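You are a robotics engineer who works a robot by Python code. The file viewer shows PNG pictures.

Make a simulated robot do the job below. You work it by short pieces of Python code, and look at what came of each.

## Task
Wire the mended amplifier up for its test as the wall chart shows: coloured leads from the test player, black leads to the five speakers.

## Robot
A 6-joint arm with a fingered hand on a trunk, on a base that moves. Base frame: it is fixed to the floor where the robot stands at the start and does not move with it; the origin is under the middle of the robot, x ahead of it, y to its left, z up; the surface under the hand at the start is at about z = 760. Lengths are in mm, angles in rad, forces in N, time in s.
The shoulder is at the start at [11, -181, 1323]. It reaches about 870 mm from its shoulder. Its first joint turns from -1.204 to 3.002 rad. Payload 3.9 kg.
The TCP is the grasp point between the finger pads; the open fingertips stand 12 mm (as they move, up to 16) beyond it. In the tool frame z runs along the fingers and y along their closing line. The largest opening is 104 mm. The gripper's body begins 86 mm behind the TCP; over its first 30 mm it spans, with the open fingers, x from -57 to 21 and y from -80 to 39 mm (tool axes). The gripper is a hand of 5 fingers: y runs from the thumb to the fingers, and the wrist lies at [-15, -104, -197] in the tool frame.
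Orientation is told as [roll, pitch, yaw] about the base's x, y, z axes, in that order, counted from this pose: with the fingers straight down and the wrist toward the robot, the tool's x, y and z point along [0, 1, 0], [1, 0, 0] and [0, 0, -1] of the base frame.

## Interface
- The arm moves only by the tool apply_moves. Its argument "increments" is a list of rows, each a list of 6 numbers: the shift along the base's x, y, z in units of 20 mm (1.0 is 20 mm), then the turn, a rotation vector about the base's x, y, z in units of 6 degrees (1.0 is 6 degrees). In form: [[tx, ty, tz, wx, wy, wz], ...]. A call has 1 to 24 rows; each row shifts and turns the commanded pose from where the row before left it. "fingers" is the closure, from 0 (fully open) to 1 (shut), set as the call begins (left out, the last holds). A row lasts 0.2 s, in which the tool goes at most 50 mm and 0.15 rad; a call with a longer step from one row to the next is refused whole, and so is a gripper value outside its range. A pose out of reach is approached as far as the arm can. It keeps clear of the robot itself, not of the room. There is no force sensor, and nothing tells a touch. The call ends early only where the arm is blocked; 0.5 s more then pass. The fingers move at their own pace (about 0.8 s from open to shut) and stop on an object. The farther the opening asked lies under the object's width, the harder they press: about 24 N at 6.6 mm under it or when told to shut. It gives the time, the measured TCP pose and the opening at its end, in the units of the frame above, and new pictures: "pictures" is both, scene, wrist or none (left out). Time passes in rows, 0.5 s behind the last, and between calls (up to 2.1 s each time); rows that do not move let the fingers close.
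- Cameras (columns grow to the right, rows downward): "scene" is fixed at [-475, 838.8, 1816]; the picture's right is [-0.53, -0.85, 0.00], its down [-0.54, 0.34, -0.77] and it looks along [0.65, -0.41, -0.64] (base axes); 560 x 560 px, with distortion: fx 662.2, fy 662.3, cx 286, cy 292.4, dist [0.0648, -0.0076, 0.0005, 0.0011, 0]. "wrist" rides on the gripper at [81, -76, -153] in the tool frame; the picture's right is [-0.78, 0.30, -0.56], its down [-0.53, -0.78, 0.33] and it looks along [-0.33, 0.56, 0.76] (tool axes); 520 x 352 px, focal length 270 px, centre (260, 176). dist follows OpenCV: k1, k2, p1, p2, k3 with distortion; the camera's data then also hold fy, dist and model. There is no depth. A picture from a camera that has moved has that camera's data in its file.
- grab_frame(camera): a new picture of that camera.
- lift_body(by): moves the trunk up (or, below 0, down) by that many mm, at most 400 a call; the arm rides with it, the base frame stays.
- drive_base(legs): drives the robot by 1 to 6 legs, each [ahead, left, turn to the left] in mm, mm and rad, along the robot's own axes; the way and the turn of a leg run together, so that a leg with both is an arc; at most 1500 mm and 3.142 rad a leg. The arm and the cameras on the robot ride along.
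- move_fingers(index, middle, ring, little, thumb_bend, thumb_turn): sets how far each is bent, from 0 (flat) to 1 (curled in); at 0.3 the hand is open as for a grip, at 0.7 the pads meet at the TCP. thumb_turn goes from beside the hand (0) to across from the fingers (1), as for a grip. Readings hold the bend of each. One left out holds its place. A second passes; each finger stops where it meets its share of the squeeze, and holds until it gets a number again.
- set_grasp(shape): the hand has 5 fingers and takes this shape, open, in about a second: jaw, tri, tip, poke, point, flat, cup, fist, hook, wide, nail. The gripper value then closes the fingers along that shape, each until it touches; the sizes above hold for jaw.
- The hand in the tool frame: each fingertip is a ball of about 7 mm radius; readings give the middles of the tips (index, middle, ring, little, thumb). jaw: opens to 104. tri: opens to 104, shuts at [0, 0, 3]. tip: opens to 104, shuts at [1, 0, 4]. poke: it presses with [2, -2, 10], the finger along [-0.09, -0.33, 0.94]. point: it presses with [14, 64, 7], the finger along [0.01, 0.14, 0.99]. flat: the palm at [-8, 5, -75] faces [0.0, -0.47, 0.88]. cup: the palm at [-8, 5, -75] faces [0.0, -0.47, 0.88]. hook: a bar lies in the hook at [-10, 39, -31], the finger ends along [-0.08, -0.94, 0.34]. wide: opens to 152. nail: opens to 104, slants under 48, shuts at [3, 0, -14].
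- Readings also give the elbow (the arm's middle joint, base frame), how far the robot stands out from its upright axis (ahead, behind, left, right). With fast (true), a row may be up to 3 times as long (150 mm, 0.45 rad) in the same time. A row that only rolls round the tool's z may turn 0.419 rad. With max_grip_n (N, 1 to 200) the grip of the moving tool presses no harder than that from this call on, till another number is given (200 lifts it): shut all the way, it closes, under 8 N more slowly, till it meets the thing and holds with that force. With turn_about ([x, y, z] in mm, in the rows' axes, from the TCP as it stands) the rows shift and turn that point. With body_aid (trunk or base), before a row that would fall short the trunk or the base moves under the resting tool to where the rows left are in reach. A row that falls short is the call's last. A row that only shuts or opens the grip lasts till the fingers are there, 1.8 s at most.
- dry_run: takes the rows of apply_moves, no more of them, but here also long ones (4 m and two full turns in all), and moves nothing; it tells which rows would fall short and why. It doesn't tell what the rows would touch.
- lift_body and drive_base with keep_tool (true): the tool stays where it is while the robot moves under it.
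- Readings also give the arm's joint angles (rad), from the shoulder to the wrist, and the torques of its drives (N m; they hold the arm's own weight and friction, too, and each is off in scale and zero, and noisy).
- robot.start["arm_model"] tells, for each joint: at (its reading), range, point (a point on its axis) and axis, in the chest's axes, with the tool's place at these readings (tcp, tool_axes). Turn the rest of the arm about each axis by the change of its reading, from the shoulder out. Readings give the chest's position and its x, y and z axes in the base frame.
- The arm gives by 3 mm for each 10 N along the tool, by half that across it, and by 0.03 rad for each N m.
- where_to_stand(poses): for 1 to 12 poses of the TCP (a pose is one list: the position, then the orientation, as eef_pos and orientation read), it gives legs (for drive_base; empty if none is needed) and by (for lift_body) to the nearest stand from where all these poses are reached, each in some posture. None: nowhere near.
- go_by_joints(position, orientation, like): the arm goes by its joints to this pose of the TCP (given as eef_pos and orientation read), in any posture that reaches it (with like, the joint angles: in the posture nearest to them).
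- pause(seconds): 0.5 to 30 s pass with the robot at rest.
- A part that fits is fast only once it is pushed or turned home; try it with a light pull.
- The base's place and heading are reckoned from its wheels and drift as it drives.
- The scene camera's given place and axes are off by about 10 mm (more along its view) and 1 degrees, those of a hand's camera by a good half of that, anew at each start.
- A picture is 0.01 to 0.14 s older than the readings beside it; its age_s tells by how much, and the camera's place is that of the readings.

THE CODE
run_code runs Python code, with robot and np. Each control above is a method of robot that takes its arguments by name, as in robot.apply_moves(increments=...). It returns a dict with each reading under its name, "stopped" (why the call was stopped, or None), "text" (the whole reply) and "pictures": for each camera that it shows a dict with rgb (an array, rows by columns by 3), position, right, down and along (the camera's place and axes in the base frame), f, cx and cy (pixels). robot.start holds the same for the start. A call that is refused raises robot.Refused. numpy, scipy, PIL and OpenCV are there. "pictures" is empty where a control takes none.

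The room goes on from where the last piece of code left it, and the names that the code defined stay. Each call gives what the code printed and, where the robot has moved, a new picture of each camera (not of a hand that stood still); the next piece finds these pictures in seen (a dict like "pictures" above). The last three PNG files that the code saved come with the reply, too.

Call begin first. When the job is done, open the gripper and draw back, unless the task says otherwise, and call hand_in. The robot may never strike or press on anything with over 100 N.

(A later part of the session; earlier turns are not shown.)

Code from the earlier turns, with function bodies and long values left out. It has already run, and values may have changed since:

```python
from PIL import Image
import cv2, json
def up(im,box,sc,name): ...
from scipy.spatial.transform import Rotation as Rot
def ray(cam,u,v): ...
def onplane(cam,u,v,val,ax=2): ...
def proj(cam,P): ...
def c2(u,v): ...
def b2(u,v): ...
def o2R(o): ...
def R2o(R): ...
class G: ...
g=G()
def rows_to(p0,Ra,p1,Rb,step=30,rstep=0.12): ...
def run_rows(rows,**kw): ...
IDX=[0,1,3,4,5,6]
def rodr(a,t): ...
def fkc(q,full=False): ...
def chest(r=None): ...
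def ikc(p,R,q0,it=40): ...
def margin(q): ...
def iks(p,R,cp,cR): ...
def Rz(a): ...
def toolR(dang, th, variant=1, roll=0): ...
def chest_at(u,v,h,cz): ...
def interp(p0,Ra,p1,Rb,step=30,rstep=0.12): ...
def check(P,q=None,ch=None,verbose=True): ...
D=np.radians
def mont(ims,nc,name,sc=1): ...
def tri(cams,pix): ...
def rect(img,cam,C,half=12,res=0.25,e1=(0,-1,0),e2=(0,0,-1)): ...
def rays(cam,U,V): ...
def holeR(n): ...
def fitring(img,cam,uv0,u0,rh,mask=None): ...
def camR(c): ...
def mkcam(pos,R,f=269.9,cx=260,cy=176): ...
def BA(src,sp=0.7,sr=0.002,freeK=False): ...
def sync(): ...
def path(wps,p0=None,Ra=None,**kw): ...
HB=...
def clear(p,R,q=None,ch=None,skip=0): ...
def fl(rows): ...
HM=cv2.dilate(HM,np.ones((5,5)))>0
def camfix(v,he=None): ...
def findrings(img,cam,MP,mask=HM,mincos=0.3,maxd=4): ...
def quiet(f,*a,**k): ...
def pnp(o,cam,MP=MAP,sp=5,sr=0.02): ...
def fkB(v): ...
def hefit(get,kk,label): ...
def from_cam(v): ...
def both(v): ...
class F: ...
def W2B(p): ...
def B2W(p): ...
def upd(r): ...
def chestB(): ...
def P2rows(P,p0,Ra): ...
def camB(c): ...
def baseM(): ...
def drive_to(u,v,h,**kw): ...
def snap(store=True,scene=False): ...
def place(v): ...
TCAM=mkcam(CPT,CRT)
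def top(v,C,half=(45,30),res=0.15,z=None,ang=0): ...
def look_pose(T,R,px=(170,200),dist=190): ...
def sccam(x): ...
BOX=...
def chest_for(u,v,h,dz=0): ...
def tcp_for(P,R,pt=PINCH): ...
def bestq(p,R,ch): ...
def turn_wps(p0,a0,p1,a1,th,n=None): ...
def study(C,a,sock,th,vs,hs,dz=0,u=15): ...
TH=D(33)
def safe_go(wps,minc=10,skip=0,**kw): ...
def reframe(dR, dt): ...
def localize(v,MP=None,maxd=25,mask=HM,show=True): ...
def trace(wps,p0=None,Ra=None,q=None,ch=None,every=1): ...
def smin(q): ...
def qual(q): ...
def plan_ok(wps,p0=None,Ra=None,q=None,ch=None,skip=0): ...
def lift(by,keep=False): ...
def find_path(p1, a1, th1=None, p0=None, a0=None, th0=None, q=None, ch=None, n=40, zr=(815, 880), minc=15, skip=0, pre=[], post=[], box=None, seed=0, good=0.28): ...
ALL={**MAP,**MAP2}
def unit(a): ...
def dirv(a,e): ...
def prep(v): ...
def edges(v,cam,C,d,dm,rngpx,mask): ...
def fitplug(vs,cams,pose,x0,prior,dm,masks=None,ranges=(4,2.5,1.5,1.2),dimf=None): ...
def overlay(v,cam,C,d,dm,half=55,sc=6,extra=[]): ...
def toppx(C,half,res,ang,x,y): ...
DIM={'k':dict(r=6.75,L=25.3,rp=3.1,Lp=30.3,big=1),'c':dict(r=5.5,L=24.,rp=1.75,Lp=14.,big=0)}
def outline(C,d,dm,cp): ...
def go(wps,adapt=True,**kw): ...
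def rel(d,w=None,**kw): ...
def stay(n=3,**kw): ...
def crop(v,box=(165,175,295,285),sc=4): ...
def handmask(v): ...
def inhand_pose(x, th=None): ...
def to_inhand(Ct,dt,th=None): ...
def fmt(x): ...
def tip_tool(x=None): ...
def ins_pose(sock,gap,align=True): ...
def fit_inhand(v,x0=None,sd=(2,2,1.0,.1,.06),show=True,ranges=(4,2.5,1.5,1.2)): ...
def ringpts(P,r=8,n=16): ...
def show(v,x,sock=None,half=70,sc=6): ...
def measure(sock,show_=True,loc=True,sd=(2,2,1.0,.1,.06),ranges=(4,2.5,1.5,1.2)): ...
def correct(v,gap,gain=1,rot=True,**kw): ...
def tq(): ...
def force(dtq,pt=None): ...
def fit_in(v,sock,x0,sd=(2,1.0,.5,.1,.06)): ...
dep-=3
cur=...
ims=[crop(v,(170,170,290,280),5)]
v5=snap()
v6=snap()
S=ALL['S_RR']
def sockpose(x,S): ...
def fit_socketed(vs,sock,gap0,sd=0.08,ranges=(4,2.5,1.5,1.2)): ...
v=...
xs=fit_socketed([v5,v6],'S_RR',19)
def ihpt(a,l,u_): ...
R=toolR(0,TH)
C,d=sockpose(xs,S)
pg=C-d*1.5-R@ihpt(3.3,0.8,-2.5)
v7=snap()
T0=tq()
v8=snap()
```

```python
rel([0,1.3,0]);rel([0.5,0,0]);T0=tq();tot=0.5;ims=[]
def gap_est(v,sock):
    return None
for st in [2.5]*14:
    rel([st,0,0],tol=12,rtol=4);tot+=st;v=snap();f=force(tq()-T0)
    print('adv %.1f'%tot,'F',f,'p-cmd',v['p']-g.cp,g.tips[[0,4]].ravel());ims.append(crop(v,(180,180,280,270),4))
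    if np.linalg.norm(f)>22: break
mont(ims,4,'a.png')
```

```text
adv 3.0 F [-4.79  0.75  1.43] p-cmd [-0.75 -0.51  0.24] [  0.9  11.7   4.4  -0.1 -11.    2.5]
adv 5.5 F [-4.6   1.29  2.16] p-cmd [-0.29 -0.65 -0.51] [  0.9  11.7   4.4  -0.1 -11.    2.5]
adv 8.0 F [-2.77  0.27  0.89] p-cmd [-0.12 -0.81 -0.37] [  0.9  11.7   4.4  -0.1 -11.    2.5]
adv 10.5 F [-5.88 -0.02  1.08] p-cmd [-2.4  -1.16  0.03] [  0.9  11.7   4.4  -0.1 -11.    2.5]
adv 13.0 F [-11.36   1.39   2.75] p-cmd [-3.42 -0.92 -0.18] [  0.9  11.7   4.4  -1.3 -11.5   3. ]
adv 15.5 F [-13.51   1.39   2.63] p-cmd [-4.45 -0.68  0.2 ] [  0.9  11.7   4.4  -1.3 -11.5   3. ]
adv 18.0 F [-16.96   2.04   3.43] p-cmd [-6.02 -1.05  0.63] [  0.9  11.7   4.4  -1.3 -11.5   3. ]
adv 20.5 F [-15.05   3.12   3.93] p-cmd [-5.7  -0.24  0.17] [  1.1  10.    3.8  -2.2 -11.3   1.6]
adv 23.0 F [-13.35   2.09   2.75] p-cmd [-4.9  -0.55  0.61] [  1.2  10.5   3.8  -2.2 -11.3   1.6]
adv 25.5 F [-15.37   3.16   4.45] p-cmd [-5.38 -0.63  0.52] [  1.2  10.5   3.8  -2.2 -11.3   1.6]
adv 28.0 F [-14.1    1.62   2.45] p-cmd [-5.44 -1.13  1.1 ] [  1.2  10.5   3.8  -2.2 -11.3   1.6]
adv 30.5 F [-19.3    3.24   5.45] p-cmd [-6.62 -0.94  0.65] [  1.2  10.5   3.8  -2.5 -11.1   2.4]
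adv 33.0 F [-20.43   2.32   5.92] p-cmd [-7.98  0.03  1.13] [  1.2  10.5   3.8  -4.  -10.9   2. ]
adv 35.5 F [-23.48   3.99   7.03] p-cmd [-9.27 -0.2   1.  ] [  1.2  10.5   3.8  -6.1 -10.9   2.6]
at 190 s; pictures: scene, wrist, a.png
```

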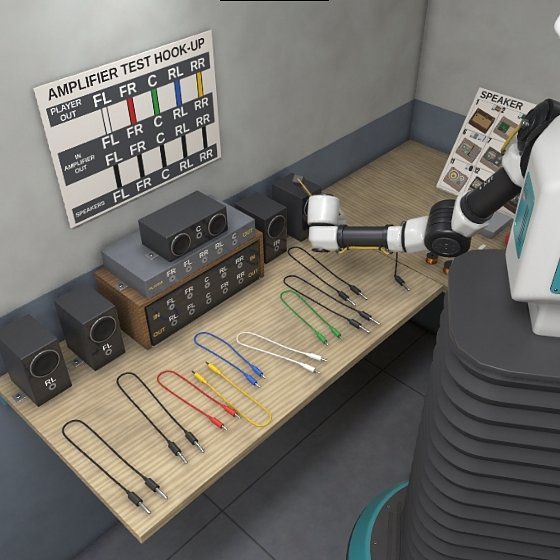

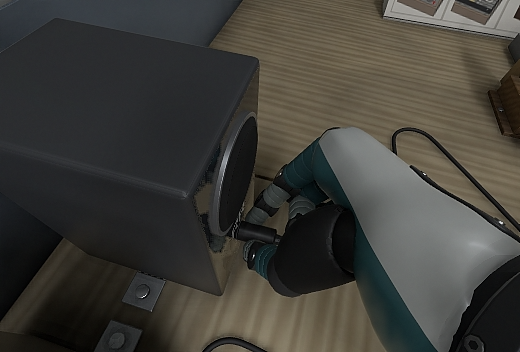

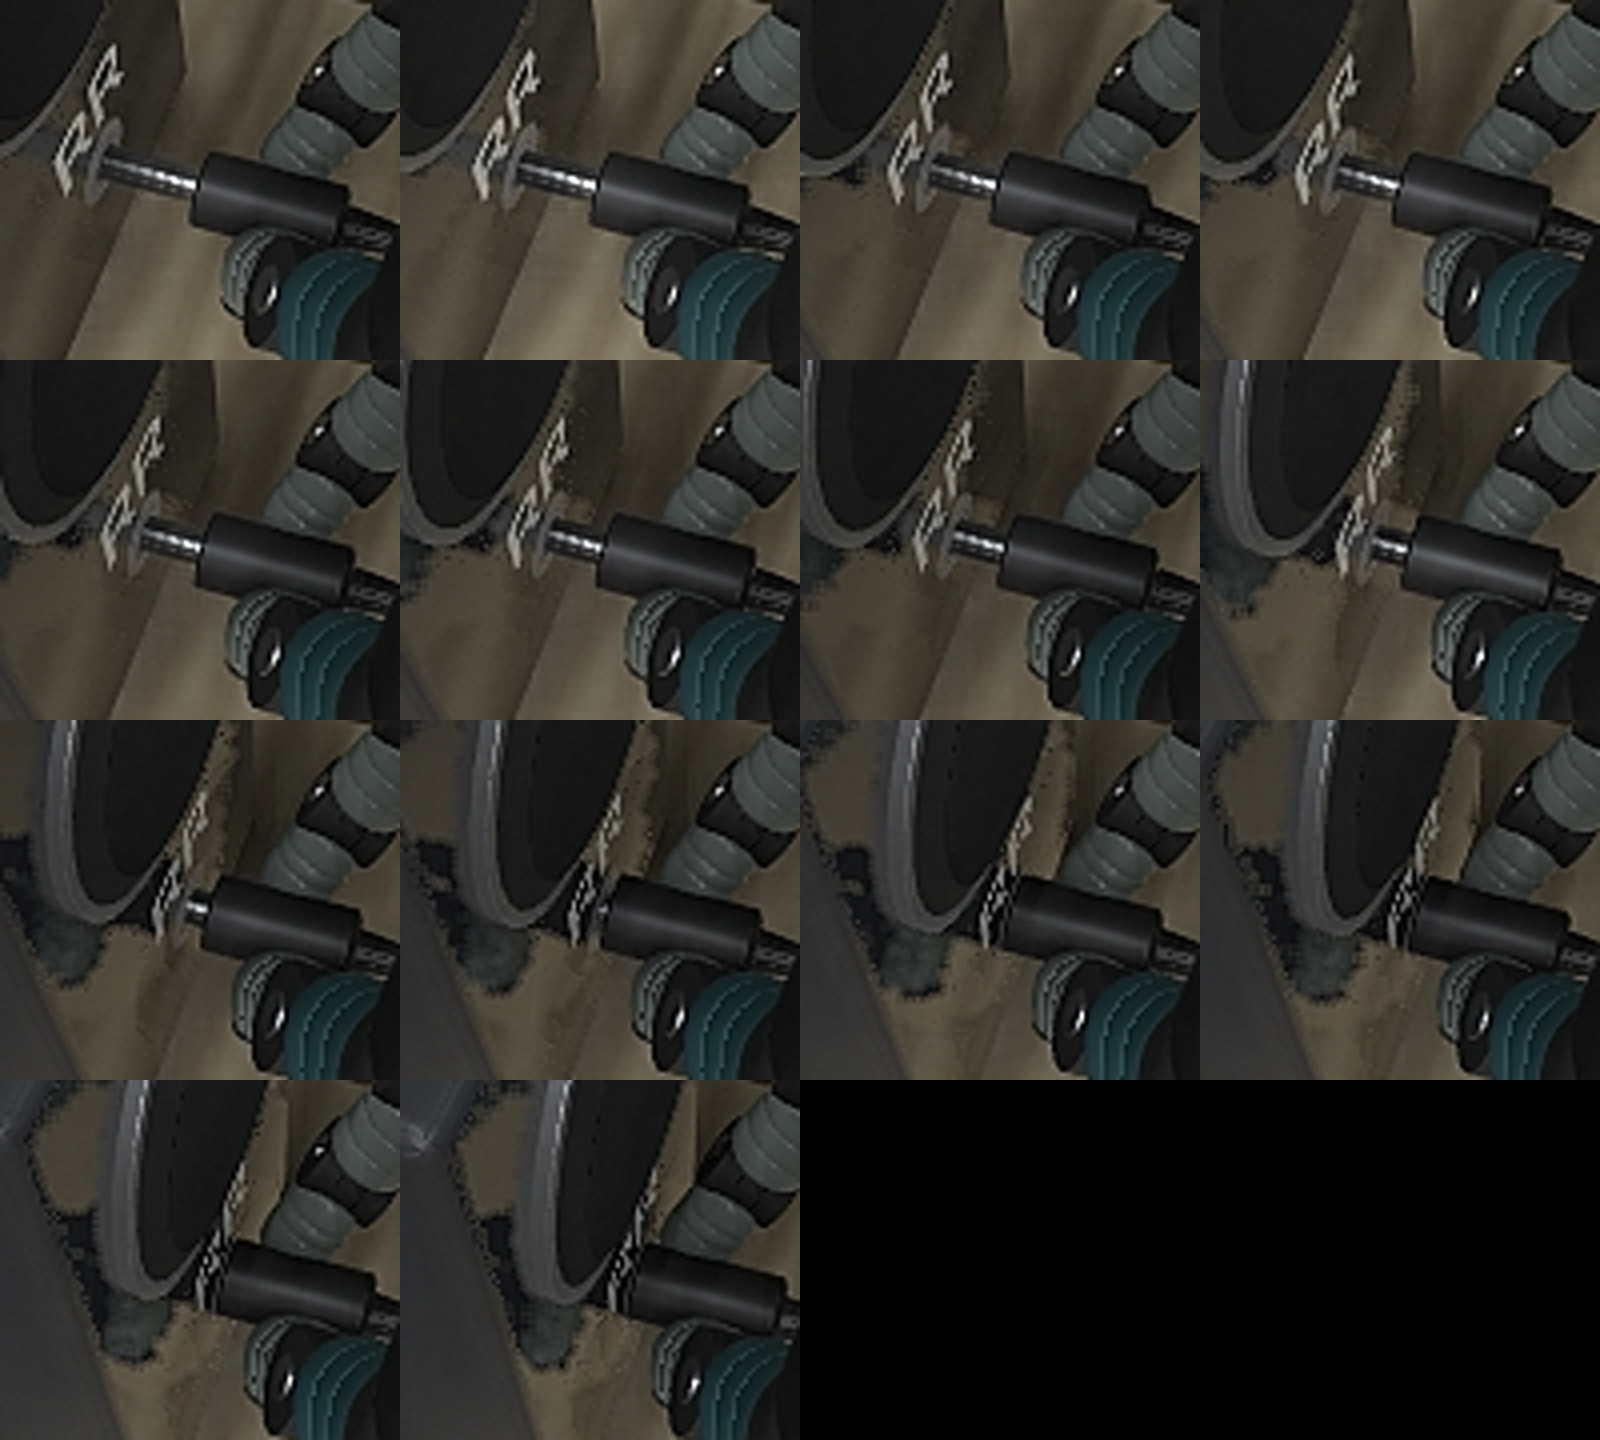

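```python
ims=[]
for st in [-6,-4,-2,-2,-2,-1.5]:
    rel([st,0,0],tol=12,rtol=4);tot+=st;v=snap();f=force(tq()-T0)
    print('adv %.1f'%tot,'F',f,'p-cmd',v['p']-g.cp,g.tips[[0,4]].ravel());ims.append(crop(v,(200,180,300,270),4))
    if f[0]>3: break
rel([2,0,0]);stay(4,fingers=0.74)
rel([-22,0,16],hold=1);v5=snap()
xs=fit_socketed([v5],'S_RR',0)
mont(ims,3,'a.png');Image.fromarray(overlay(v5,v5['cam'],*sockpose(xs,S+xs[3:]),g.dm,50,7)).save('b.png')
```

```text
adv 29.5 F [-11.59   1.56   3.5 ] p-cmd [-3.35  0.74  0.94] [  1.2  10.5   3.8  -5.  -11.3   1.6]
adv 25.5 F [-4.35  1.05  2.72] p-cmd [-0.43 -0.33  0.86] [  1.2  10.5   3.8  -4.  -11.2   2.2]
adv 23.5 F [0.22 1.22 2.74] p-cmd [1.46 0.23 0.88] [  1.2  10.5   3.8  -4.  -11.2   2.2]
adv 21.5 F [ 5.52 -0.25  1.83] p-cmd [2.16 0.32 0.9 ] [  1.2  10.5   3.8  -4.  -11.2   2.2]
gap -0.7 yaw 0.0 pitch -1.3 [-0.    1.17 -0.04] med 0.12
at 196 s; pictures: scene, wrist, a.png, b.png
```

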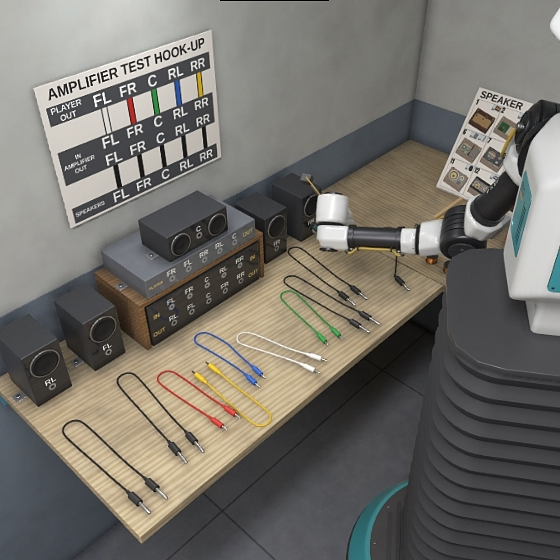

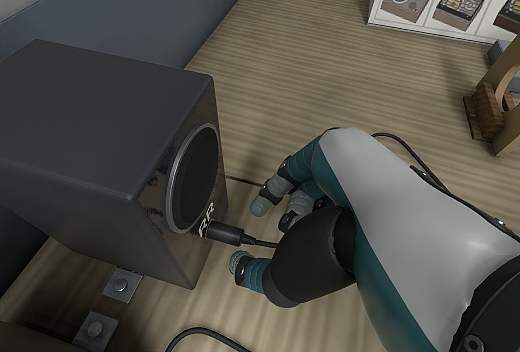

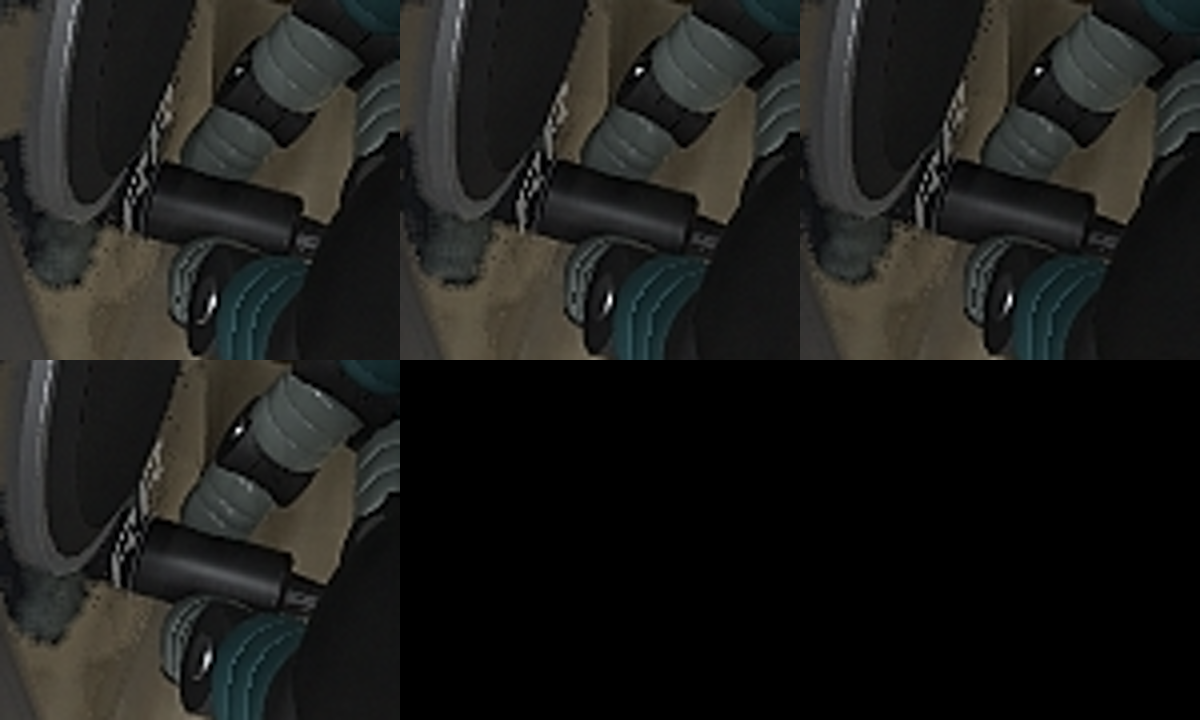

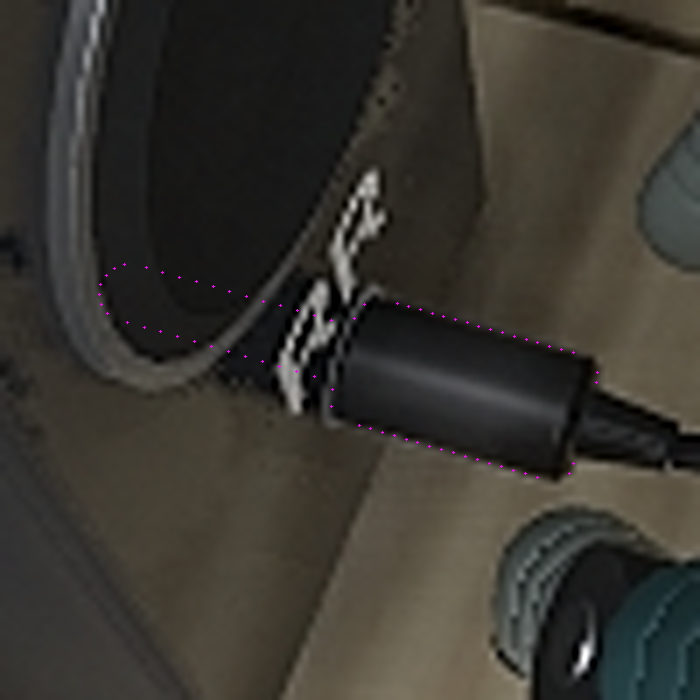

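```python
g.done={'S_RR':'k'}
def topview(vs,u=(330,760),vv=(-300,300),res=0.6,z=763,name='a.png',grid=True,pts=[]):
    # picture: up = +u, left = +v
    V,U=np.meshgrid(np.arange(vv[1],vv[0],-res),np.arange(u[1],u[0],-res));P=np.c_[U.ravel(),V.ravel(),np.full(U.size,z)]
    out=np.zeros((*U.shape,3),np.uint8);best=np.full(U.shape,1e9)
    for v in vs:
        cam=v['cam'];uv=proj(cam,P).astype(np.float32);dz=(P-cam['position'])@cam['along']
        mx,my=uv[:,0].reshape(U.shape),uv[:,1].reshape(U.shape)
        ok=cv2.remap((~HM).astype(np.uint8),mx,my,cv2.INTER_NEAREST)>0;ok&=(dz>20).reshape(U.shape)
        L=np.linalg.norm(P-cam['position'],axis=1).reshape(U.shape);ok&=L<best
        out[ok]=cv2.remap(v['rgb'],mx,my,cv2.INTER_CUBIC)[ok];best[ok]=L[ok]
    if grid:
        for a in range(-400,900,50):
            if u[0]<a<u[1]: y=int((u[1]-a)/res);cv2.line(out,(0,y),(12,y),(255,255,0),1);cv2.putText(out,str(a),(14,y+4),0,0.45,(255,255,0),1)
            if vv[0]<a<vv[1]: x=int((vv[1]-a)/res);cv2.line(out,(x,0),(x,12),(255,255,0),1);cv2.putText(out,str(a),(x-14,26),0,0.45,(255,255,0),1)
        for a in range(-400,900,50):
            for b in range(-400,900,50):
                if u[0]<a<u[1] and vv[0]<b<vv[1]: cv2.circle(out,(int((vv[1]-b)/res),int((u[1]-a)/res)),1,(0,255,255),-1)
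    for p in pts: cv2.circle(out,(int((vv[1]-p[1])/res),int((u[1]-p[0])/res)),3,(255,0,255),-1)
    if name: Image.fromarray(out).save(name)
    return out
wps=find_path([520,-100,900],D(150),pre=[(g.cp+[-40,0,50],g.cR)],zr=(860,920))
go(wps,hold=1);va=snap()
safe_go([(np.array([540,-170,900.]),toolR(D(140),TH))],hold=1);vb=snap()
topview([va,vb],vv=(-330,250))
```

```text
path q 0.27 (np.float64(14.4), 2, 4) [array([ 648., -199.,  860.]), array([634., -93., 871.]), array([ 658., -180.,  894.]), array([ 520., -100.,  900.])]
at 203 s; pictures: scene, wrist, a.png
```

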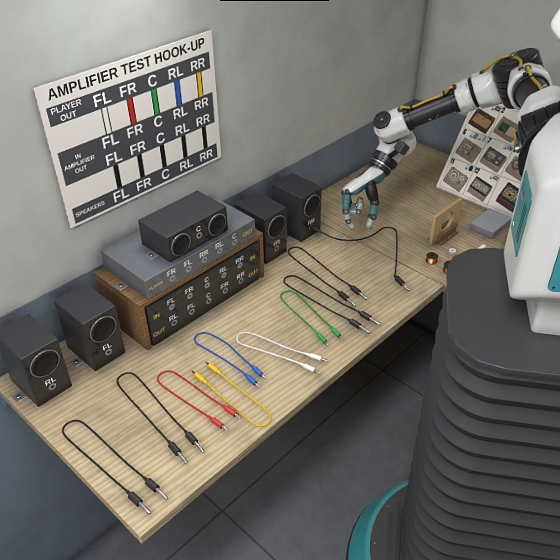

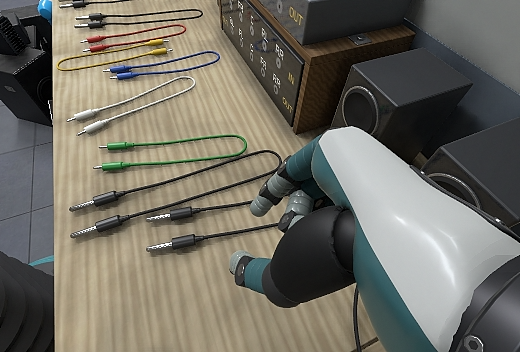

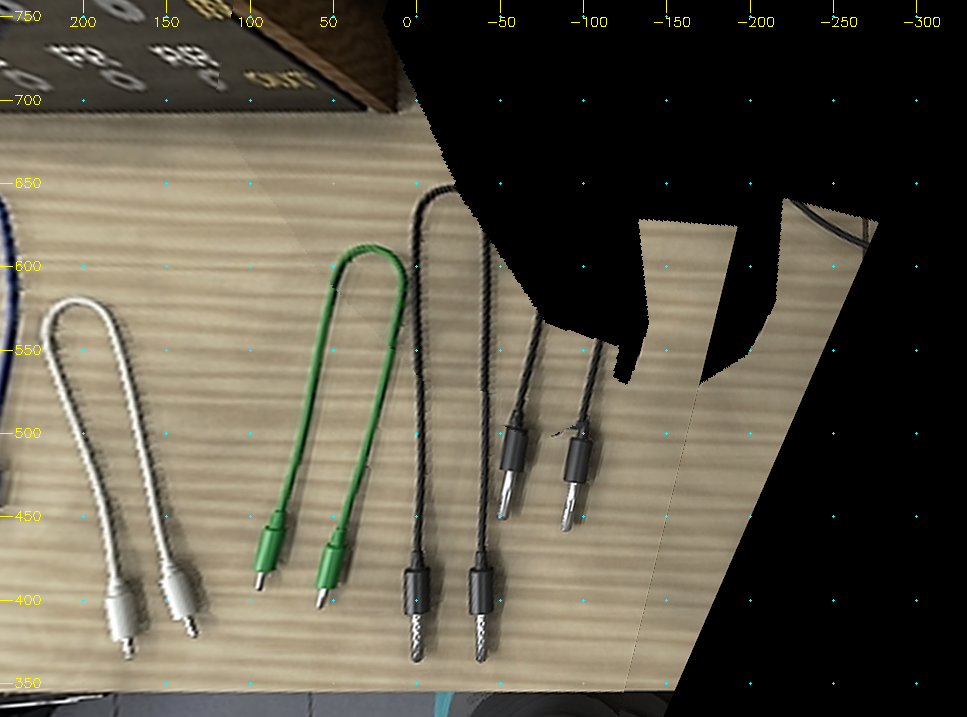

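```python
g.hold=False
def clear(p,R,q=None,ch=None,skip=0):
    A=[p+R@np.array(a) for a,r in HB[skip:]];rr=[r for a,r in HB[skip:]];ids=list(range(skip,len(HB)))
    if g.hold and p[2]>790: A.append(p+R@tip_tool());rr.append(-6);ids.append(50)
    if q is not None:
        cp,cR=ch or chestB(); _,_,J,_=fkc(q,True); J=cp+J@cR.T
        for t in np.linspace(0,1,5): A.append(J[2]+(J[4]-J[2])*t);rr.append(62);ids.append(60)
    A=np.array(A);bx=BOX+[(ALL[n]-[45,4,4],ALL[n]+[0,4,4]) for n in g.done]
    lo=np.array([b[0] for b in bx],float);hi=np.array([b[1] for b in bx],float)
    d=np.linalg.norm(np.maximum(np.maximum(lo[None]-A[:,None],A[:,None]-hi[None]),0),axis=2)-np.array(rr)[:,None]
    i,j=np.unravel_index(d.argmin(),d.shape);return (round(float(d[i,j]),1),ids[i],int(j))
def heading(R=None):
    y=(g.cR if R is None else R)[:,1];return (np.arctan2(y[0],-y[1])+1.2)%(2*np.pi)-1.2
ZAX={'k':766.75,'c':765.5}
def fit_table(v,C,a,kind,search=True,mask=None):
    dm=DIM[kind];z=ZAX[kind];mask=handmask(v) if mask is None else mask;best=None
    offs=[(0,0)]+([(s1,s2) for s1 in(-4,0,4) for s2 in(-3,0,3) if (s1,s2)!=(0,0)] if search else [])
    for s1,s2 in offs:
        c0=np.array(C[:2])+s1*dirv(a,0)[:2]+s2*dirv(a+np.pi/2,0)[:2]
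        x,inf=fitplug([v],[v['cam']],lambda x:(np.array([x[0],x[1],z]),dirv(x[2],0)),[*c0,a],lambda x:np.zeros(0),dm,[mask])
        e,n2,w,tag=inf['E'][0];P=outline(np.r_[x[:2],z],dirv(x[2],0),dm,v['cam']['position'])[0]
        r=((proj(v['cam'],P)-e)*n2).sum(1);sc=(w*np.exp(-(r/0.45)**2)*np.array([1,.5,2,3,3])[tag]).sum()
        if best is None or sc>best[0]: best=(sc,x,inf)
    sc,x,inf=best;print('table fit',x[:2],'%.1f deg score %.1f'%(np.degrees(x[2]),sc));return np.r_[x[:2],z],x[2]
def hover(C,a,kind,back=25,up_=35,pre=[],zr=(830,900),f=0.76,th=None,**kw):
    th=TH if th is None else th
    R=toolR(a,th);C=np.r_[C[:2],ZAX[kind]];p=tcp_for(C-dirv(a,0)*back,R)+[0,0,up_]
    wps=find_path(p+[0,0,25],a,th1=th,pre=pre,post=[(p,R)],zr=zr,skip=2,**kw);go(wps,hold=2,fingers=f)
    v=snap();C,a=fit_table(v,C,a,kind);g.tgt=(C,a,kind)
    Image.fromarray(overlay(v,v['cam'],C,dirv(a,0),DIM[kind],70,5)).save('a.png');return v
drive_to(15,110,0.6)
safe_go([(np.array([560,0,880.]),toolR(D(100),D(45)))],hold=2);localize(snap())
v=hover([489,-57],D(171.4),'k')
```

```text
base [ 11.88 112.57   0.6 ] tcp [541.11 -71.17 899.33]
Traceback (most recent call last):
  File "code43", line 33, in <module>
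    safe_go([(np.array([560,0,880.]),toolR(D(100),D(45)))],hold=2);localize(snap())
    ~~~~~~~^^^^^^^^^^^^^^^^^^^^^^^^^^^^^^^^^^^^^^^^^^^^^^^^^^^^^^^
  File "code21", line 5, in safe_go
    if m<0.02 or cl[0]<minc: raise RuntimeError('unsafe plan %s %s'%(m,cl))
                             ^^^^^^^^^^^^^^^^^^^^^^^^^^^^^^^^^^^^^^^^^^^^^^
RuntimeError: unsafe plan 0.0050079650609133886 (68.7, 2, 0)
at 205 s; pictures: scene, wrist
```

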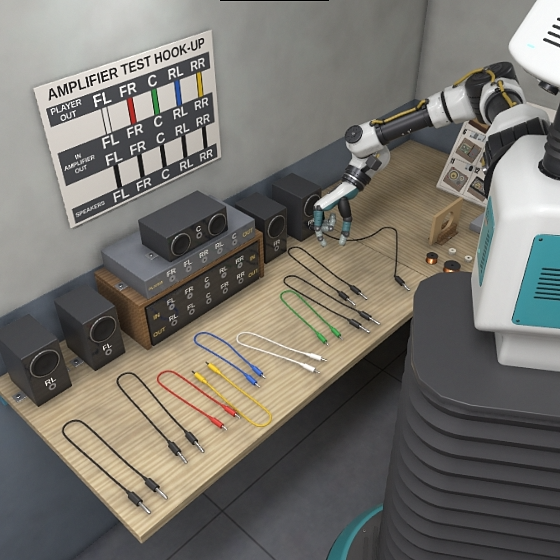

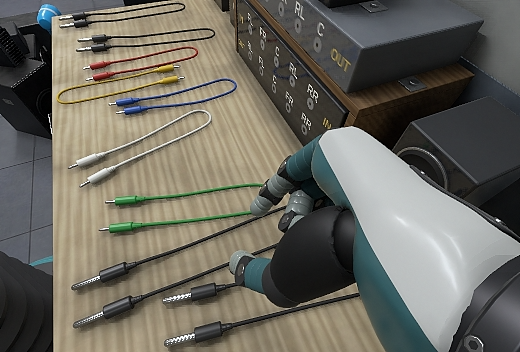

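```python
stay(2);localize(snap())
print(g.q,qual(g.q))
v=hover([489,-57],D(171.4),'k')
```

```text
loc 3 rings shift [-0.43 -0.13] -0.18 deg res 0.09 view dev [-0.   -0.    0.36] vs cmd [-0.55  2.09  0.54] [-0.01 -0.12  0.05]
[-0.49  1.49  0.    1.52  2.54 -0.8  -0.79] 0.21278528232052624
path q 0.36 (48.1, 6, 5) [array([528., -66., 865.]), array([516., -61., 830.]), array([516., -61., 805.])]
table fit [490.12 -58.4 ] 170.3 deg score 39.0
at 208 s; pictures: scene, wrist, a.png
```

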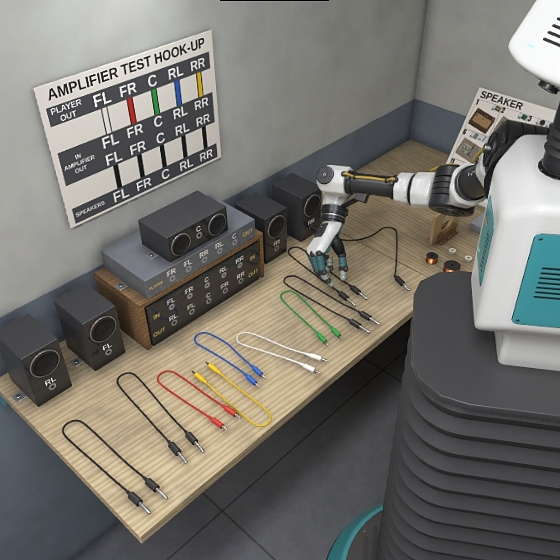

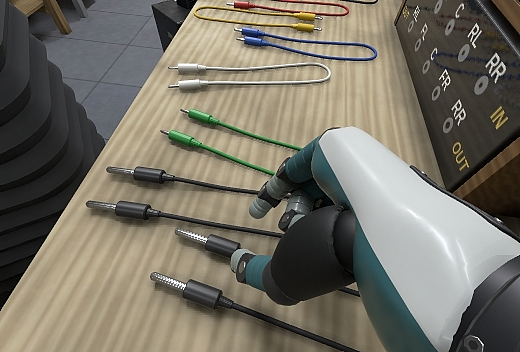

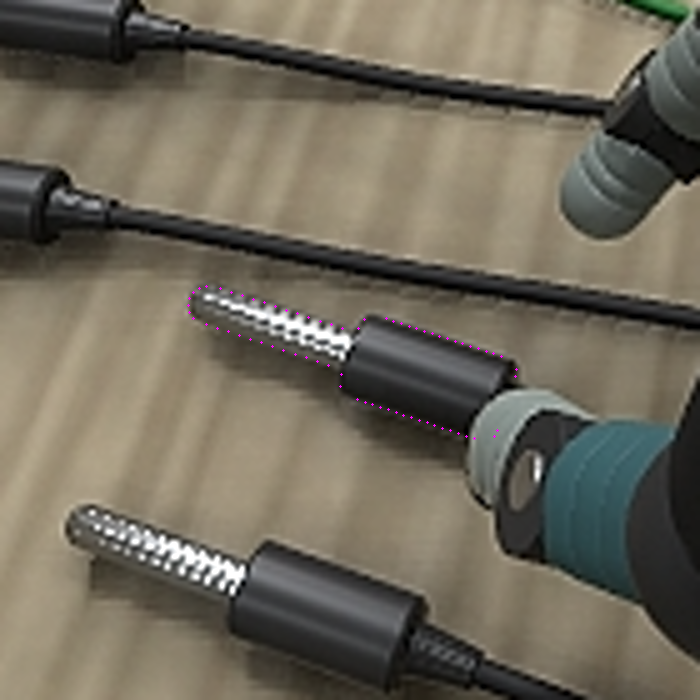

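```python
def grasp(v,f=0.8,zc=772.0,side=0.,along=1.0,lift_=25,th=None,roll=0):
    th=TH if th is None else th
    C,a,kind=g.tgt;dm=DIM[kind];g.dm=dm;R=toolR(a,th,1,roll)
    w=Rot.from_matrix(R@v['R'].T).as_rotvec()*0.5+Rot.from_matrix(R@g.cR.T).as_rotvec()*0.5
    tgt=C-dirv(a,0)*along+dirv(a+np.pi/2,0)*side-R@np.array([0.3,-0.3,3.7]);d=tgt-v['p']
    zt=(v['p'][2]+g.cp[2])/2
    rel([d[0],d[1],zc+17-zt],w,step=15,hold=1,fingers=f)
    va=snap();C2,a2=fit_table(va,C,a,kind,search=False)
    tgt=C2-dirv(a,0)*along+dirv(a+np.pi/2,0)*side-R@np.array([0.3,-0.3,3.7]);d=tgt-va['p'];print(' fine',d[:2],'z',va['p'][2],g.cp[2])
    if np.linalg.norm(d[:2])>3.5: raise RuntimeError('fit disagrees')
    rel([d[0]*.8,d[1]*.8,-6],step=6);rel([0,0,-11],step=4,hold=1,tol=7);v1=snap()
    stay(5,fingers=1.0);v2=snap();print(' shut: op',g.r['opening'],g.tips[[0,4]].ravel(),'z',v1['p'][2],v2['p'][2],g.cp[2])
    C3,a3=fit_table(v2,C2,a2,kind,search=False);zz=(v1['p'][2]+v2['p'][2])/2
    p=v2['p'].copy();x0=to_inhand(v2['R'].T@(C3-p),v2['R'].T@dirv(a3,0));x0[2]+=p[2]-zz;print(' on bench',fmt(x0))
    rel([0,0,lift_],step=5,hold=2);v3=snap();g.ih0=x0.copy();g.ih=x0;g.hold=True
    print(' lifted: op',g.r['opening'],g.tips[[0,4]].ravel());g.ih=fit_inhand(v3,sd=(2,2,.5,.1,.05))
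    mont([crop(v1,sc=4)[:400,:400],crop(v2,sc=4)[:400,:400],show(v3,g.ih,None,50,4)],3,'a.png');return v3
v=grasp(v,f=0.825,side=-0.5)
```

```text
table fit [490.46 -59.26] 170.1 deg score 31.4
 fine [-0.43  0.44] z 789.4626873577736 788.6153421279396
 shut: op 6.9 [ 2.   9.3  3.5  0.2 -9.9  2.3] z 772.5169025109966 772.7538513598408 771.6153421279396
table fit [489.94 -59.02] 168.3 deg score 11.0
 on bench C [ 4.25  1.63 -5.89] yaw -1.8 pitch -0.1
 lifted: op 10.9 [  2.3   9.9   3.7   1.  -11.8   2.4]
inhand C [ 3.95  1.62 -6.14] yaw -3.0 pitch -1.0 med 0.39 n 37 tip [46.83 -0.65 -6.88]
at 214 s; pictures: scene, wrist, a.png
```

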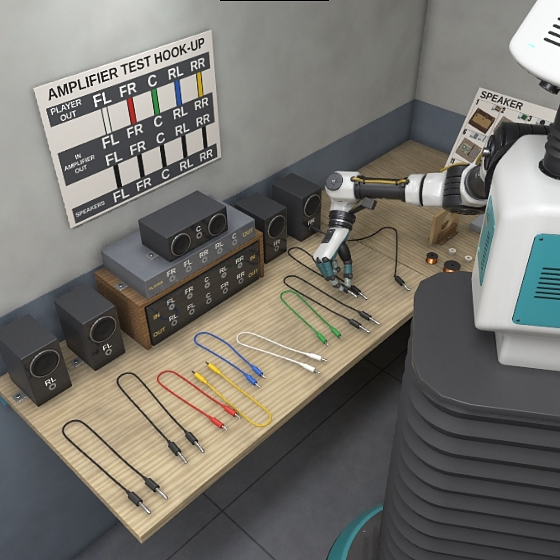

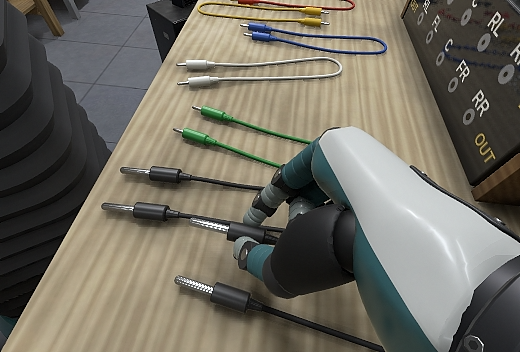

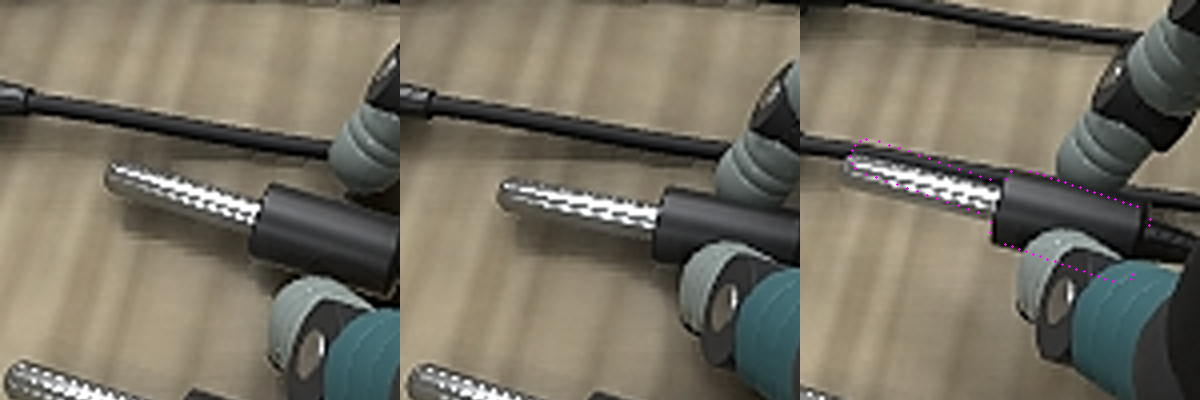

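```python
def fitscore(inf,cam,C,d,dm):
    e,n2,w,tag=inf['E'][0];P=outline(C,d,dm,cam['position'])[0];r=((proj(cam,P)-e)*n2).sum(1)
    return (w*np.exp(-(r/0.45)**2)*np.array([1,.7,2,3,3])[tag]).sum()
def fit_multi(v,yaws=(-9,-6,-3,0,3,6,9,12),sd=(2,2,1.0,.15,.05),lats=(0,)):
    best=None;x0=g.ih0;M=handmask(v);mid=to_inhand((v['tips'][0]+v['tips'][4])/2,np.ones(3)*.5)
    for yw in yaws:
      for lt in lats:
        for al in(-1,1.5):
            xs=x0.copy();xs[3]=D(yw);xs[0]+=al;xs[1]=mid[1]+lt
            x,inf=fitplug([v],[TCAM],inhand_pose,xs,lambda x:(x-x0)/(sd*np.array([1,1,.1,1,.1])),g.dm,[M],ranges=(3,2,1.2))
            sc=fitscore(inf,TCAM,*inhand_pose(x),g.dm)
            if best is None or sc>best[0]: best=(sc,x)
    print('multi score %.1f'%best[0],fmt(best[1]));return refine(v,best[1],sd)
def refine(v,xs,sd=(2,2,1.0,.15,.05),ranges=(2,1.5,1.2,1.2)):
    x0=g.ih0
    x,inf=fitplug([v],[TCAM],inhand_pose,xs,lambda x:(x-x0)/sd,g.dm,[handmask(v)],ranges=ranges)
    v['score']=fitscore(inf,TCAM,*inhand_pose(x),g.dm);return x
def measure(sock,multi=False,loc=True,fit=True):
    v=snap()
    x=(fit_multi(v) if multi else refine(v,g.ih)) if fit else g.ih
    M=handmask(v).astype(np.uint8);C,d=inhand_pose(x)
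    a,b=proj(TCAM,[C-d*20,tip_tool(x)]);cv2.line(M,tuple(np.round(a).astype(int)),tuple(np.round(b).astype(int)),1,13)
    MP={n:P for n,P in ALL.items() if n not in g.done}
    o=localize(v,MP,mask=(M>0)|HM,show=False,maxd=12) if loc else None
    p,R=(v['pm'],v['Rm']) if o else (v['p'],v['R'])
    tip=p+R@tip_tool(x)-ALL[sock];dd=R@d
    v['x']=x;v['tip']=tip;v['dir']=dd
    print(fmt(x),'tipz %.1f sc %.0f'%(to_inhand(tip_tool(x),np.ones(3)*.5)[2],v.get('score',0)),'| rings',list(o or []),'%.2f'%v.get('res',0),'tip-sock',tip,'dir %.1f %.1f'%(np.degrees(np.arctan2(dd[1],dd[0])),np.degrees(np.arcsin(dd[2]))),'| p-cmd',p-g.cp,'op',g.r['opening'])
    return v
def carry(sock,gap=28,lift_=25,zr=None,**kw):
    p,R=ins_pose(sock,gap,False);zr=zr or (815,max(880,p[2]+20))
    wps=find_path(p+[-25,0,15],0,pre=[(g.cp+[0,0,lift_],g.cR)] if lift_ else [],post=[(p,R)],skip=2,minc=12,zr=zr,**kw)
    go(wps,step=20,rstep=0.1,hold=2)
    v=measure(sock,True);g.ih=v['x'];Image.fromarray(show(v,v['x'],sock)).save('a.png');return v
g.ih=fit_multi(v);print(fmt(g.ih))
v=carry('S_FR')
```

```text
multi score 24.7 C [ 4.17  0.97 -5.88] yaw 3.6 pitch -0.1
C [ 4.04  1.24 -5.27] yaw 4.0 pitch 0.9
path q 0.34 (33.5, 50, 4) [array([494., -59., 822.]), array([544.,  41., 819.]), array([580., -76., 815.]), array([623., -68., 812.]), array([648., -68., 797.])]
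multi score 33.3 C [ 4.42  1.38 -5.88] yaw 0.3 pitch -0.1
C [ 4.33  1.55 -5.36] yaw 0.3 pitch -0.3 tipz -5.6 sc 33 | rings ['S_FR'] 0.00 tip-sock [-26.48  -1.1    0.56] dir 0.4 -0.2 | p-cmd [0.8  1.29 1.27] op 9.6
at 222 s; pictures: scene, wrist, a.png
```

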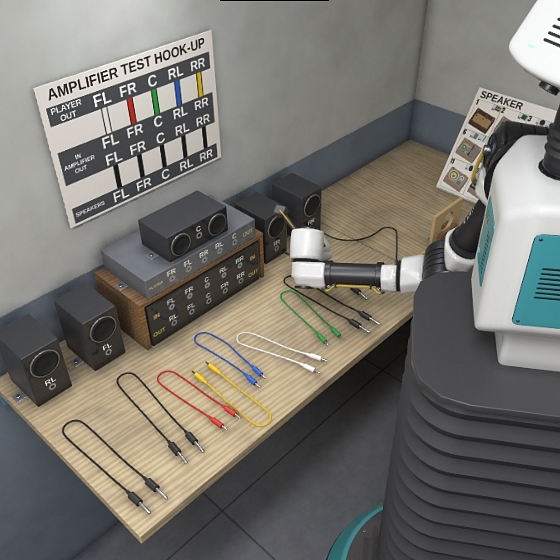

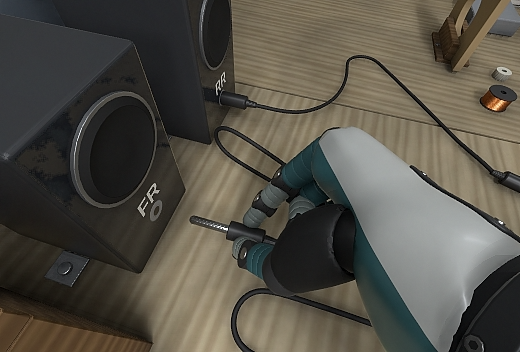

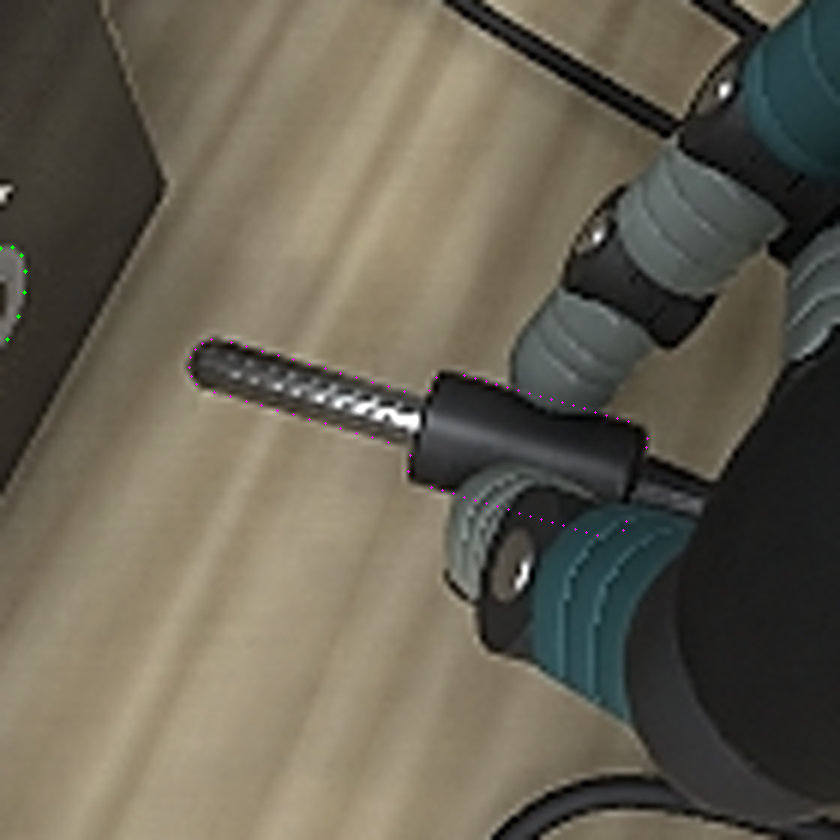

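```python
def align(sock,v,gaps=(24,19,14),fitmin=12):
    correct(v,gaps[0]);cum=np.zeros(3);Ts=[];xs=[];vs=[]
    for i,gp in enumerate(gaps):
        v=measure(sock);vs.append((v,cum.copy()))
        if v['score']>=fitmin: xs.append(v['x'])
        if xs: g.ih=np.mean(xs,0)
        est=np.mean([w.get('pm',w['p'])+w.get('Rm',w['R'])@tip_tool()-ALL[sock]+cum-c for w,c in vs],0)
        nxt=gaps[i+1] if i+1<len(gaps) else 3.5
        d=-est-[nxt,0,0];rel(d,step=6,hold=1);cum+=d
    v=measure(sock,fit=False);Image.fromarray(show(v,g.ih,sock,55,6)).save('a.png');g.dep=-3.5;return v
def enter(depth=9.5,fmax=5.5,st=2.0):
    rel([1,0,0]);g.dep+=1;T=[tq()]
    for i in range(2): stay(1);T.append(tq())
    g.T0=np.mean(T,0);ims=[]
    while g.dep<depth-0.1:
        s_=min(st,depth-g.dep);rel([s_,0,0],tol=8,rtol=4);g.dep+=s_;v=snap();f=force(tq()-g.T0)
        print(' depth %.1f'%g.dep,'F',f,'p-cmd',v['p']-g.cp);ims.append(crop(v,(180,180,280,270),3))
        if np.linalg.norm(f)>fmax: break
    mont(ims,4,'b.png');return f
v=align('S_FR',v);f=enter()
```

```text
C [ 4.24  1.65 -5.38] yaw 0.9 pitch -0.2 tipz -5.5 sc 32 | rings ['S_FR'] 0.00 tip-sock [-24.32  -0.75  -0.79] dir 0.5 -0.3 | p-cmd [0.59 0.26 0.72] op 9.6
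C [ 4.25  1.63 -5.43] yaw 1.0 pitch -0.0 tipz -5.5 sc 32 | rings ['S_FR'] 0.00 tip-sock [-18.91   0.38   0.16] dir 0.6 -0.1 | p-cmd [0.55 0.6  0.83] op 9.6
C [ 3.77  1.79 -5.45] yaw -2.2 pitch -1.0 tipz -6.2 sc 34 | rings ['S_FR'] 0.01 tip-sock [-14.27  -2.44  -1.45] dir -2.6 -1.1 | p-cmd [0.6  0.34 0.04] op 8.0
no rings
C [ 4.09  1.69 -5.42] yaw -0.1 pitch -0.4 tipz -5.7 sc 0 | rings [] 0.00 tip-sock [-3.42  0.8   0.35] dir -0.5 -0.5 | p-cmd [0.55 1.25 0.79] op 8.0
 depth -0.5 F [-0.52  0.44  0.4 ] p-cmd [0.58 0.24 1.24]
 depth 1.5 F [ 0.23 -0.45 -0.42] p-cmd [-0.25  0.37  1.16]
 depth 3.5 F [-0.95  0.12  0.37] p-cmd [ 0.46 -0.27  0.34]
 depth 5.5 F [-0.76  0.12  0.31] p-cmd [0.28 0.19 1.9 ]
 depth 7.5 F [-0.69  0.32  0.68] p-cmd [1.64 1.76 2.01]
 depth 9.5 F [ 0.37 -0.2   0.22] p-cmd [0.97 1.72 0.59]
at 230 s; pictures: scene, wrist, a.png, b.png
```

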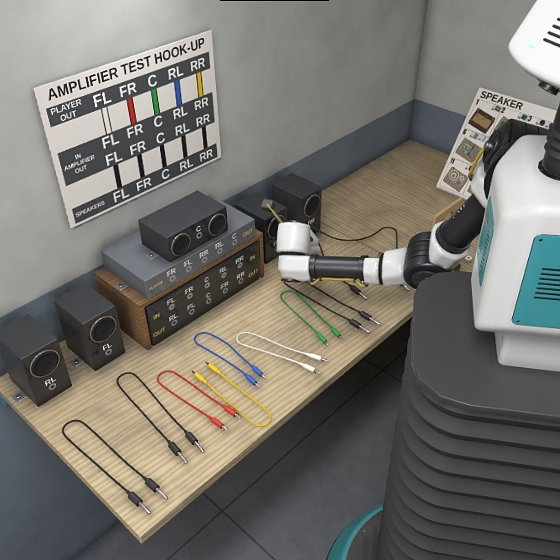

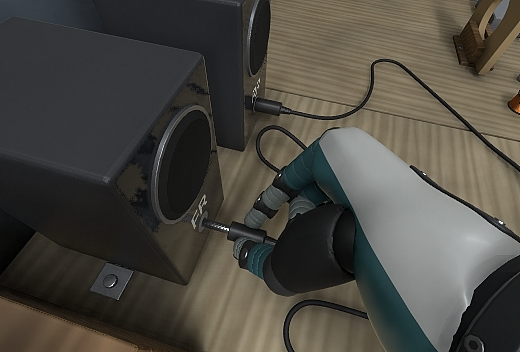

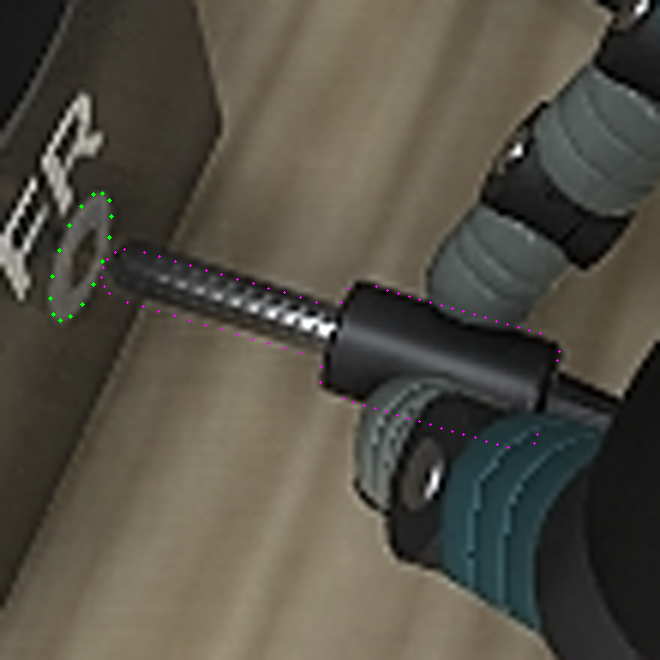

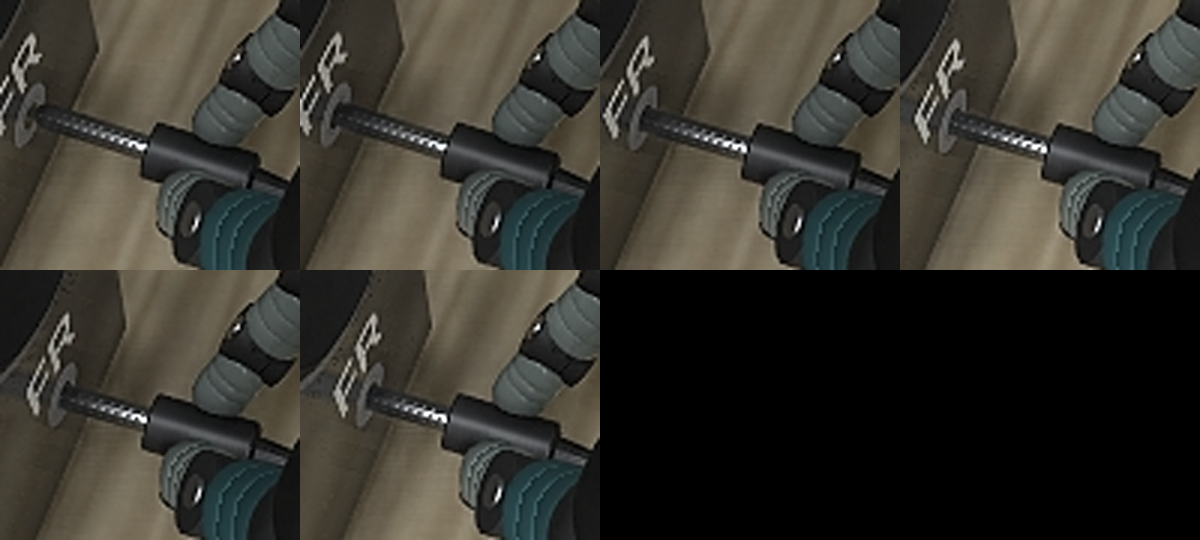

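```python
def push_light(dmax,fmax=4.5,st=2.5):
    while g.dep<dmax-0.1:
        s_=min(st,dmax-g.dep);rel([s_,0,0],tol=8,rtol=4);g.dep+=s_;f=force(tq()-g.T0);print(' depth %.1f'%g.dep,'F',f)
        if np.linalg.norm(f)>fmax: break
    back=max(0,-f[0])/2.0
    if back>0.5: rel([-back,0,0],tol=8);g.dep-=back
def regrip(sock,f=0.8,behind=1.5):
    S=ALL[sock];dm=g.dm;stay(3,fingers=f);g.hold=False
    rel([-5,0,4],hold=1);v=snap();xs=fit_socketed([v],sock,max(0,dm['Lp']-g.dep-0.5),sd=0.03)
    C,d=sockpose(xs,S+xs[3:]);R=toolR(0,TH);w=Rot.from_matrix(R@g.cR.T).as_rotvec()
    pg=C-d*behind-R@ihpt(2.8,0.6,-2.7);pg[2]=S[2]+2.7;dd=pg-v['p'];dd[2]=pg[2]-(v['p'][2]+g.cp[2])/2
    rel(dd,w,step=5,hold=1);v7=snap();T=tq();stay(5,fingers=1);v8=snap();print(' regrip op',g.r['opening'],g.tips[[0,4]].ravel(),'move',dd,force(tq()-T))
    g.gap=xs[0];g.ims=[overlay(v,v['cam'],C,d,dm,50,4),crop(v7,(185,180,285,280)),crop(v8,(185,180,285,280))]
def home(sock,fmax=23,extra=15):
    rel([0.5,0,0]);T0=(tq()+np.array(stay(1)['joint torques'])[IDX])/2;tot=0.5;u0=g.p[0]-0.5;hist=[]
    while tot<g.gap+extra:
        st=4 if tot<g.gap-2 and not(hist and hist[-1]>12) else 2.5
        rel([st,0,0],tol=14,rtol=4);tot+=st;f=force(tq()-T0);hist.append(np.linalg.norm(f))
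        print('  adv %.1f moved %.1f'%(tot,g.p[0]-u0),'F',f,g.tips[[0,4]].ravel(),g.r['opening'])
        if hist[-1]>fmax or abs(g.tips[0][1]-g.tips[4][1])<13: break
    g.ims.append(crop(snap(),(195,180,295,280)))
    back=max(0,-f[0])/2.4;rel([-back,0,0],tol=14,step=4);f=force(tq()-T0)
    for i in range(4):
        if f[0]>2: break
        rel([-1.2,0,0],tol=14);f=force(tq()-T0)
    print('  pull',f);rel([1,0,0]);stay(4,fingers=0.76);rel([-20,0,14],hold=1);v=snap();xs=fit_socketed([v],sock,0.,sd=0.02)
    g.ims.append(overlay(v,v['cam'],*sockpose(xs,ALL[sock]+xs[3:]),g.dm,50,4));g.ims.append(crop(v,(180,180,280,280)));mont(g.ims,3,'c.png');return xs
push_light(18);regrip('S_FR');xs=home('S_FR')
```

```text
depth 12.0 F [-2.79 -0.04  1.  ]
 depth 14.5 F [-5.47  0.32  1.47]
gap 19.3 yaw -1.0 pitch -0.7 [0.   0.12 0.12] med 0.12
 regrip op 8.2 [  0.1  11.3   3.6   0.4 -11.4   2.3] move [ 4.9   1.28 -7.46] [-1.09 -0.65 -0.1 ]
  adv 4.5 moved 5.2 F [-1.04 -0.69 -0.37] [  0.1  11.3   3.6   0.4 -11.4   2.3] 8.2
  adv 8.5 moved 8.3 F [-1.87  0.12 -0.72] [  0.1  11.3   3.6   0.4 -11.4   2.3] 8.2
  adv 12.5 moved 9.6 F [-5.82 -0.33  0.17] [  0.1  11.3   3.6   0.4 -11.4   2.3] 8.2
  adv 16.5 moved 12.8 F [-11.13   0.92   0.74] [  0.1  11.3   3.6  -0.9 -10.1   2.1] 8.3
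  adv 20.5 moved 18.6 F [-5.97 -0.09 -0.63] [  0.1  11.3   3.6  -0.9 -10.1   2.1] 8.2
  adv 23.0 moved 20.4 F [-8.32  1.06  0.9 ] [  0.1  11.3   3.6  -0.2 -10.3   2.7] 8.2
  adv 25.5 moved 23.0 F [-8.89 -0.17 -0.48] [  0.1  11.3   3.6  -0.7 -10.4   2.2] 8.2
  adv 28.0 moved 23.4 F [-14.22   1.51   1.78] [  0.1  11.3   3.6  -0.7 -10.4   2.2] 8.2
  adv 30.5 moved 24.1 F [-14.29   1.5    1.61] [  0.1  11.3   3.6  -2.9 -10.8   1.7] 8.1
  adv 33.0 moved 25.6 F [-17.83   1.96   2.33] [  0.1  11.3   3.6  -4.9 -10.9   2.3] 8.2
  adv 35.5 moved 27.7 F [-21.32   3.04   3.69] [  0.1  11.3   3.6  -4.3 -11.3   2.5] 8.2
  pull [ 3.81 -1.27 -0.5 ]
gap 0.1 yaw 0.2 pitch -0.3 [ 0.   -0.01  0.5 ] med 0.10
at 249 s; pictures: scene, wrist, c.png
```

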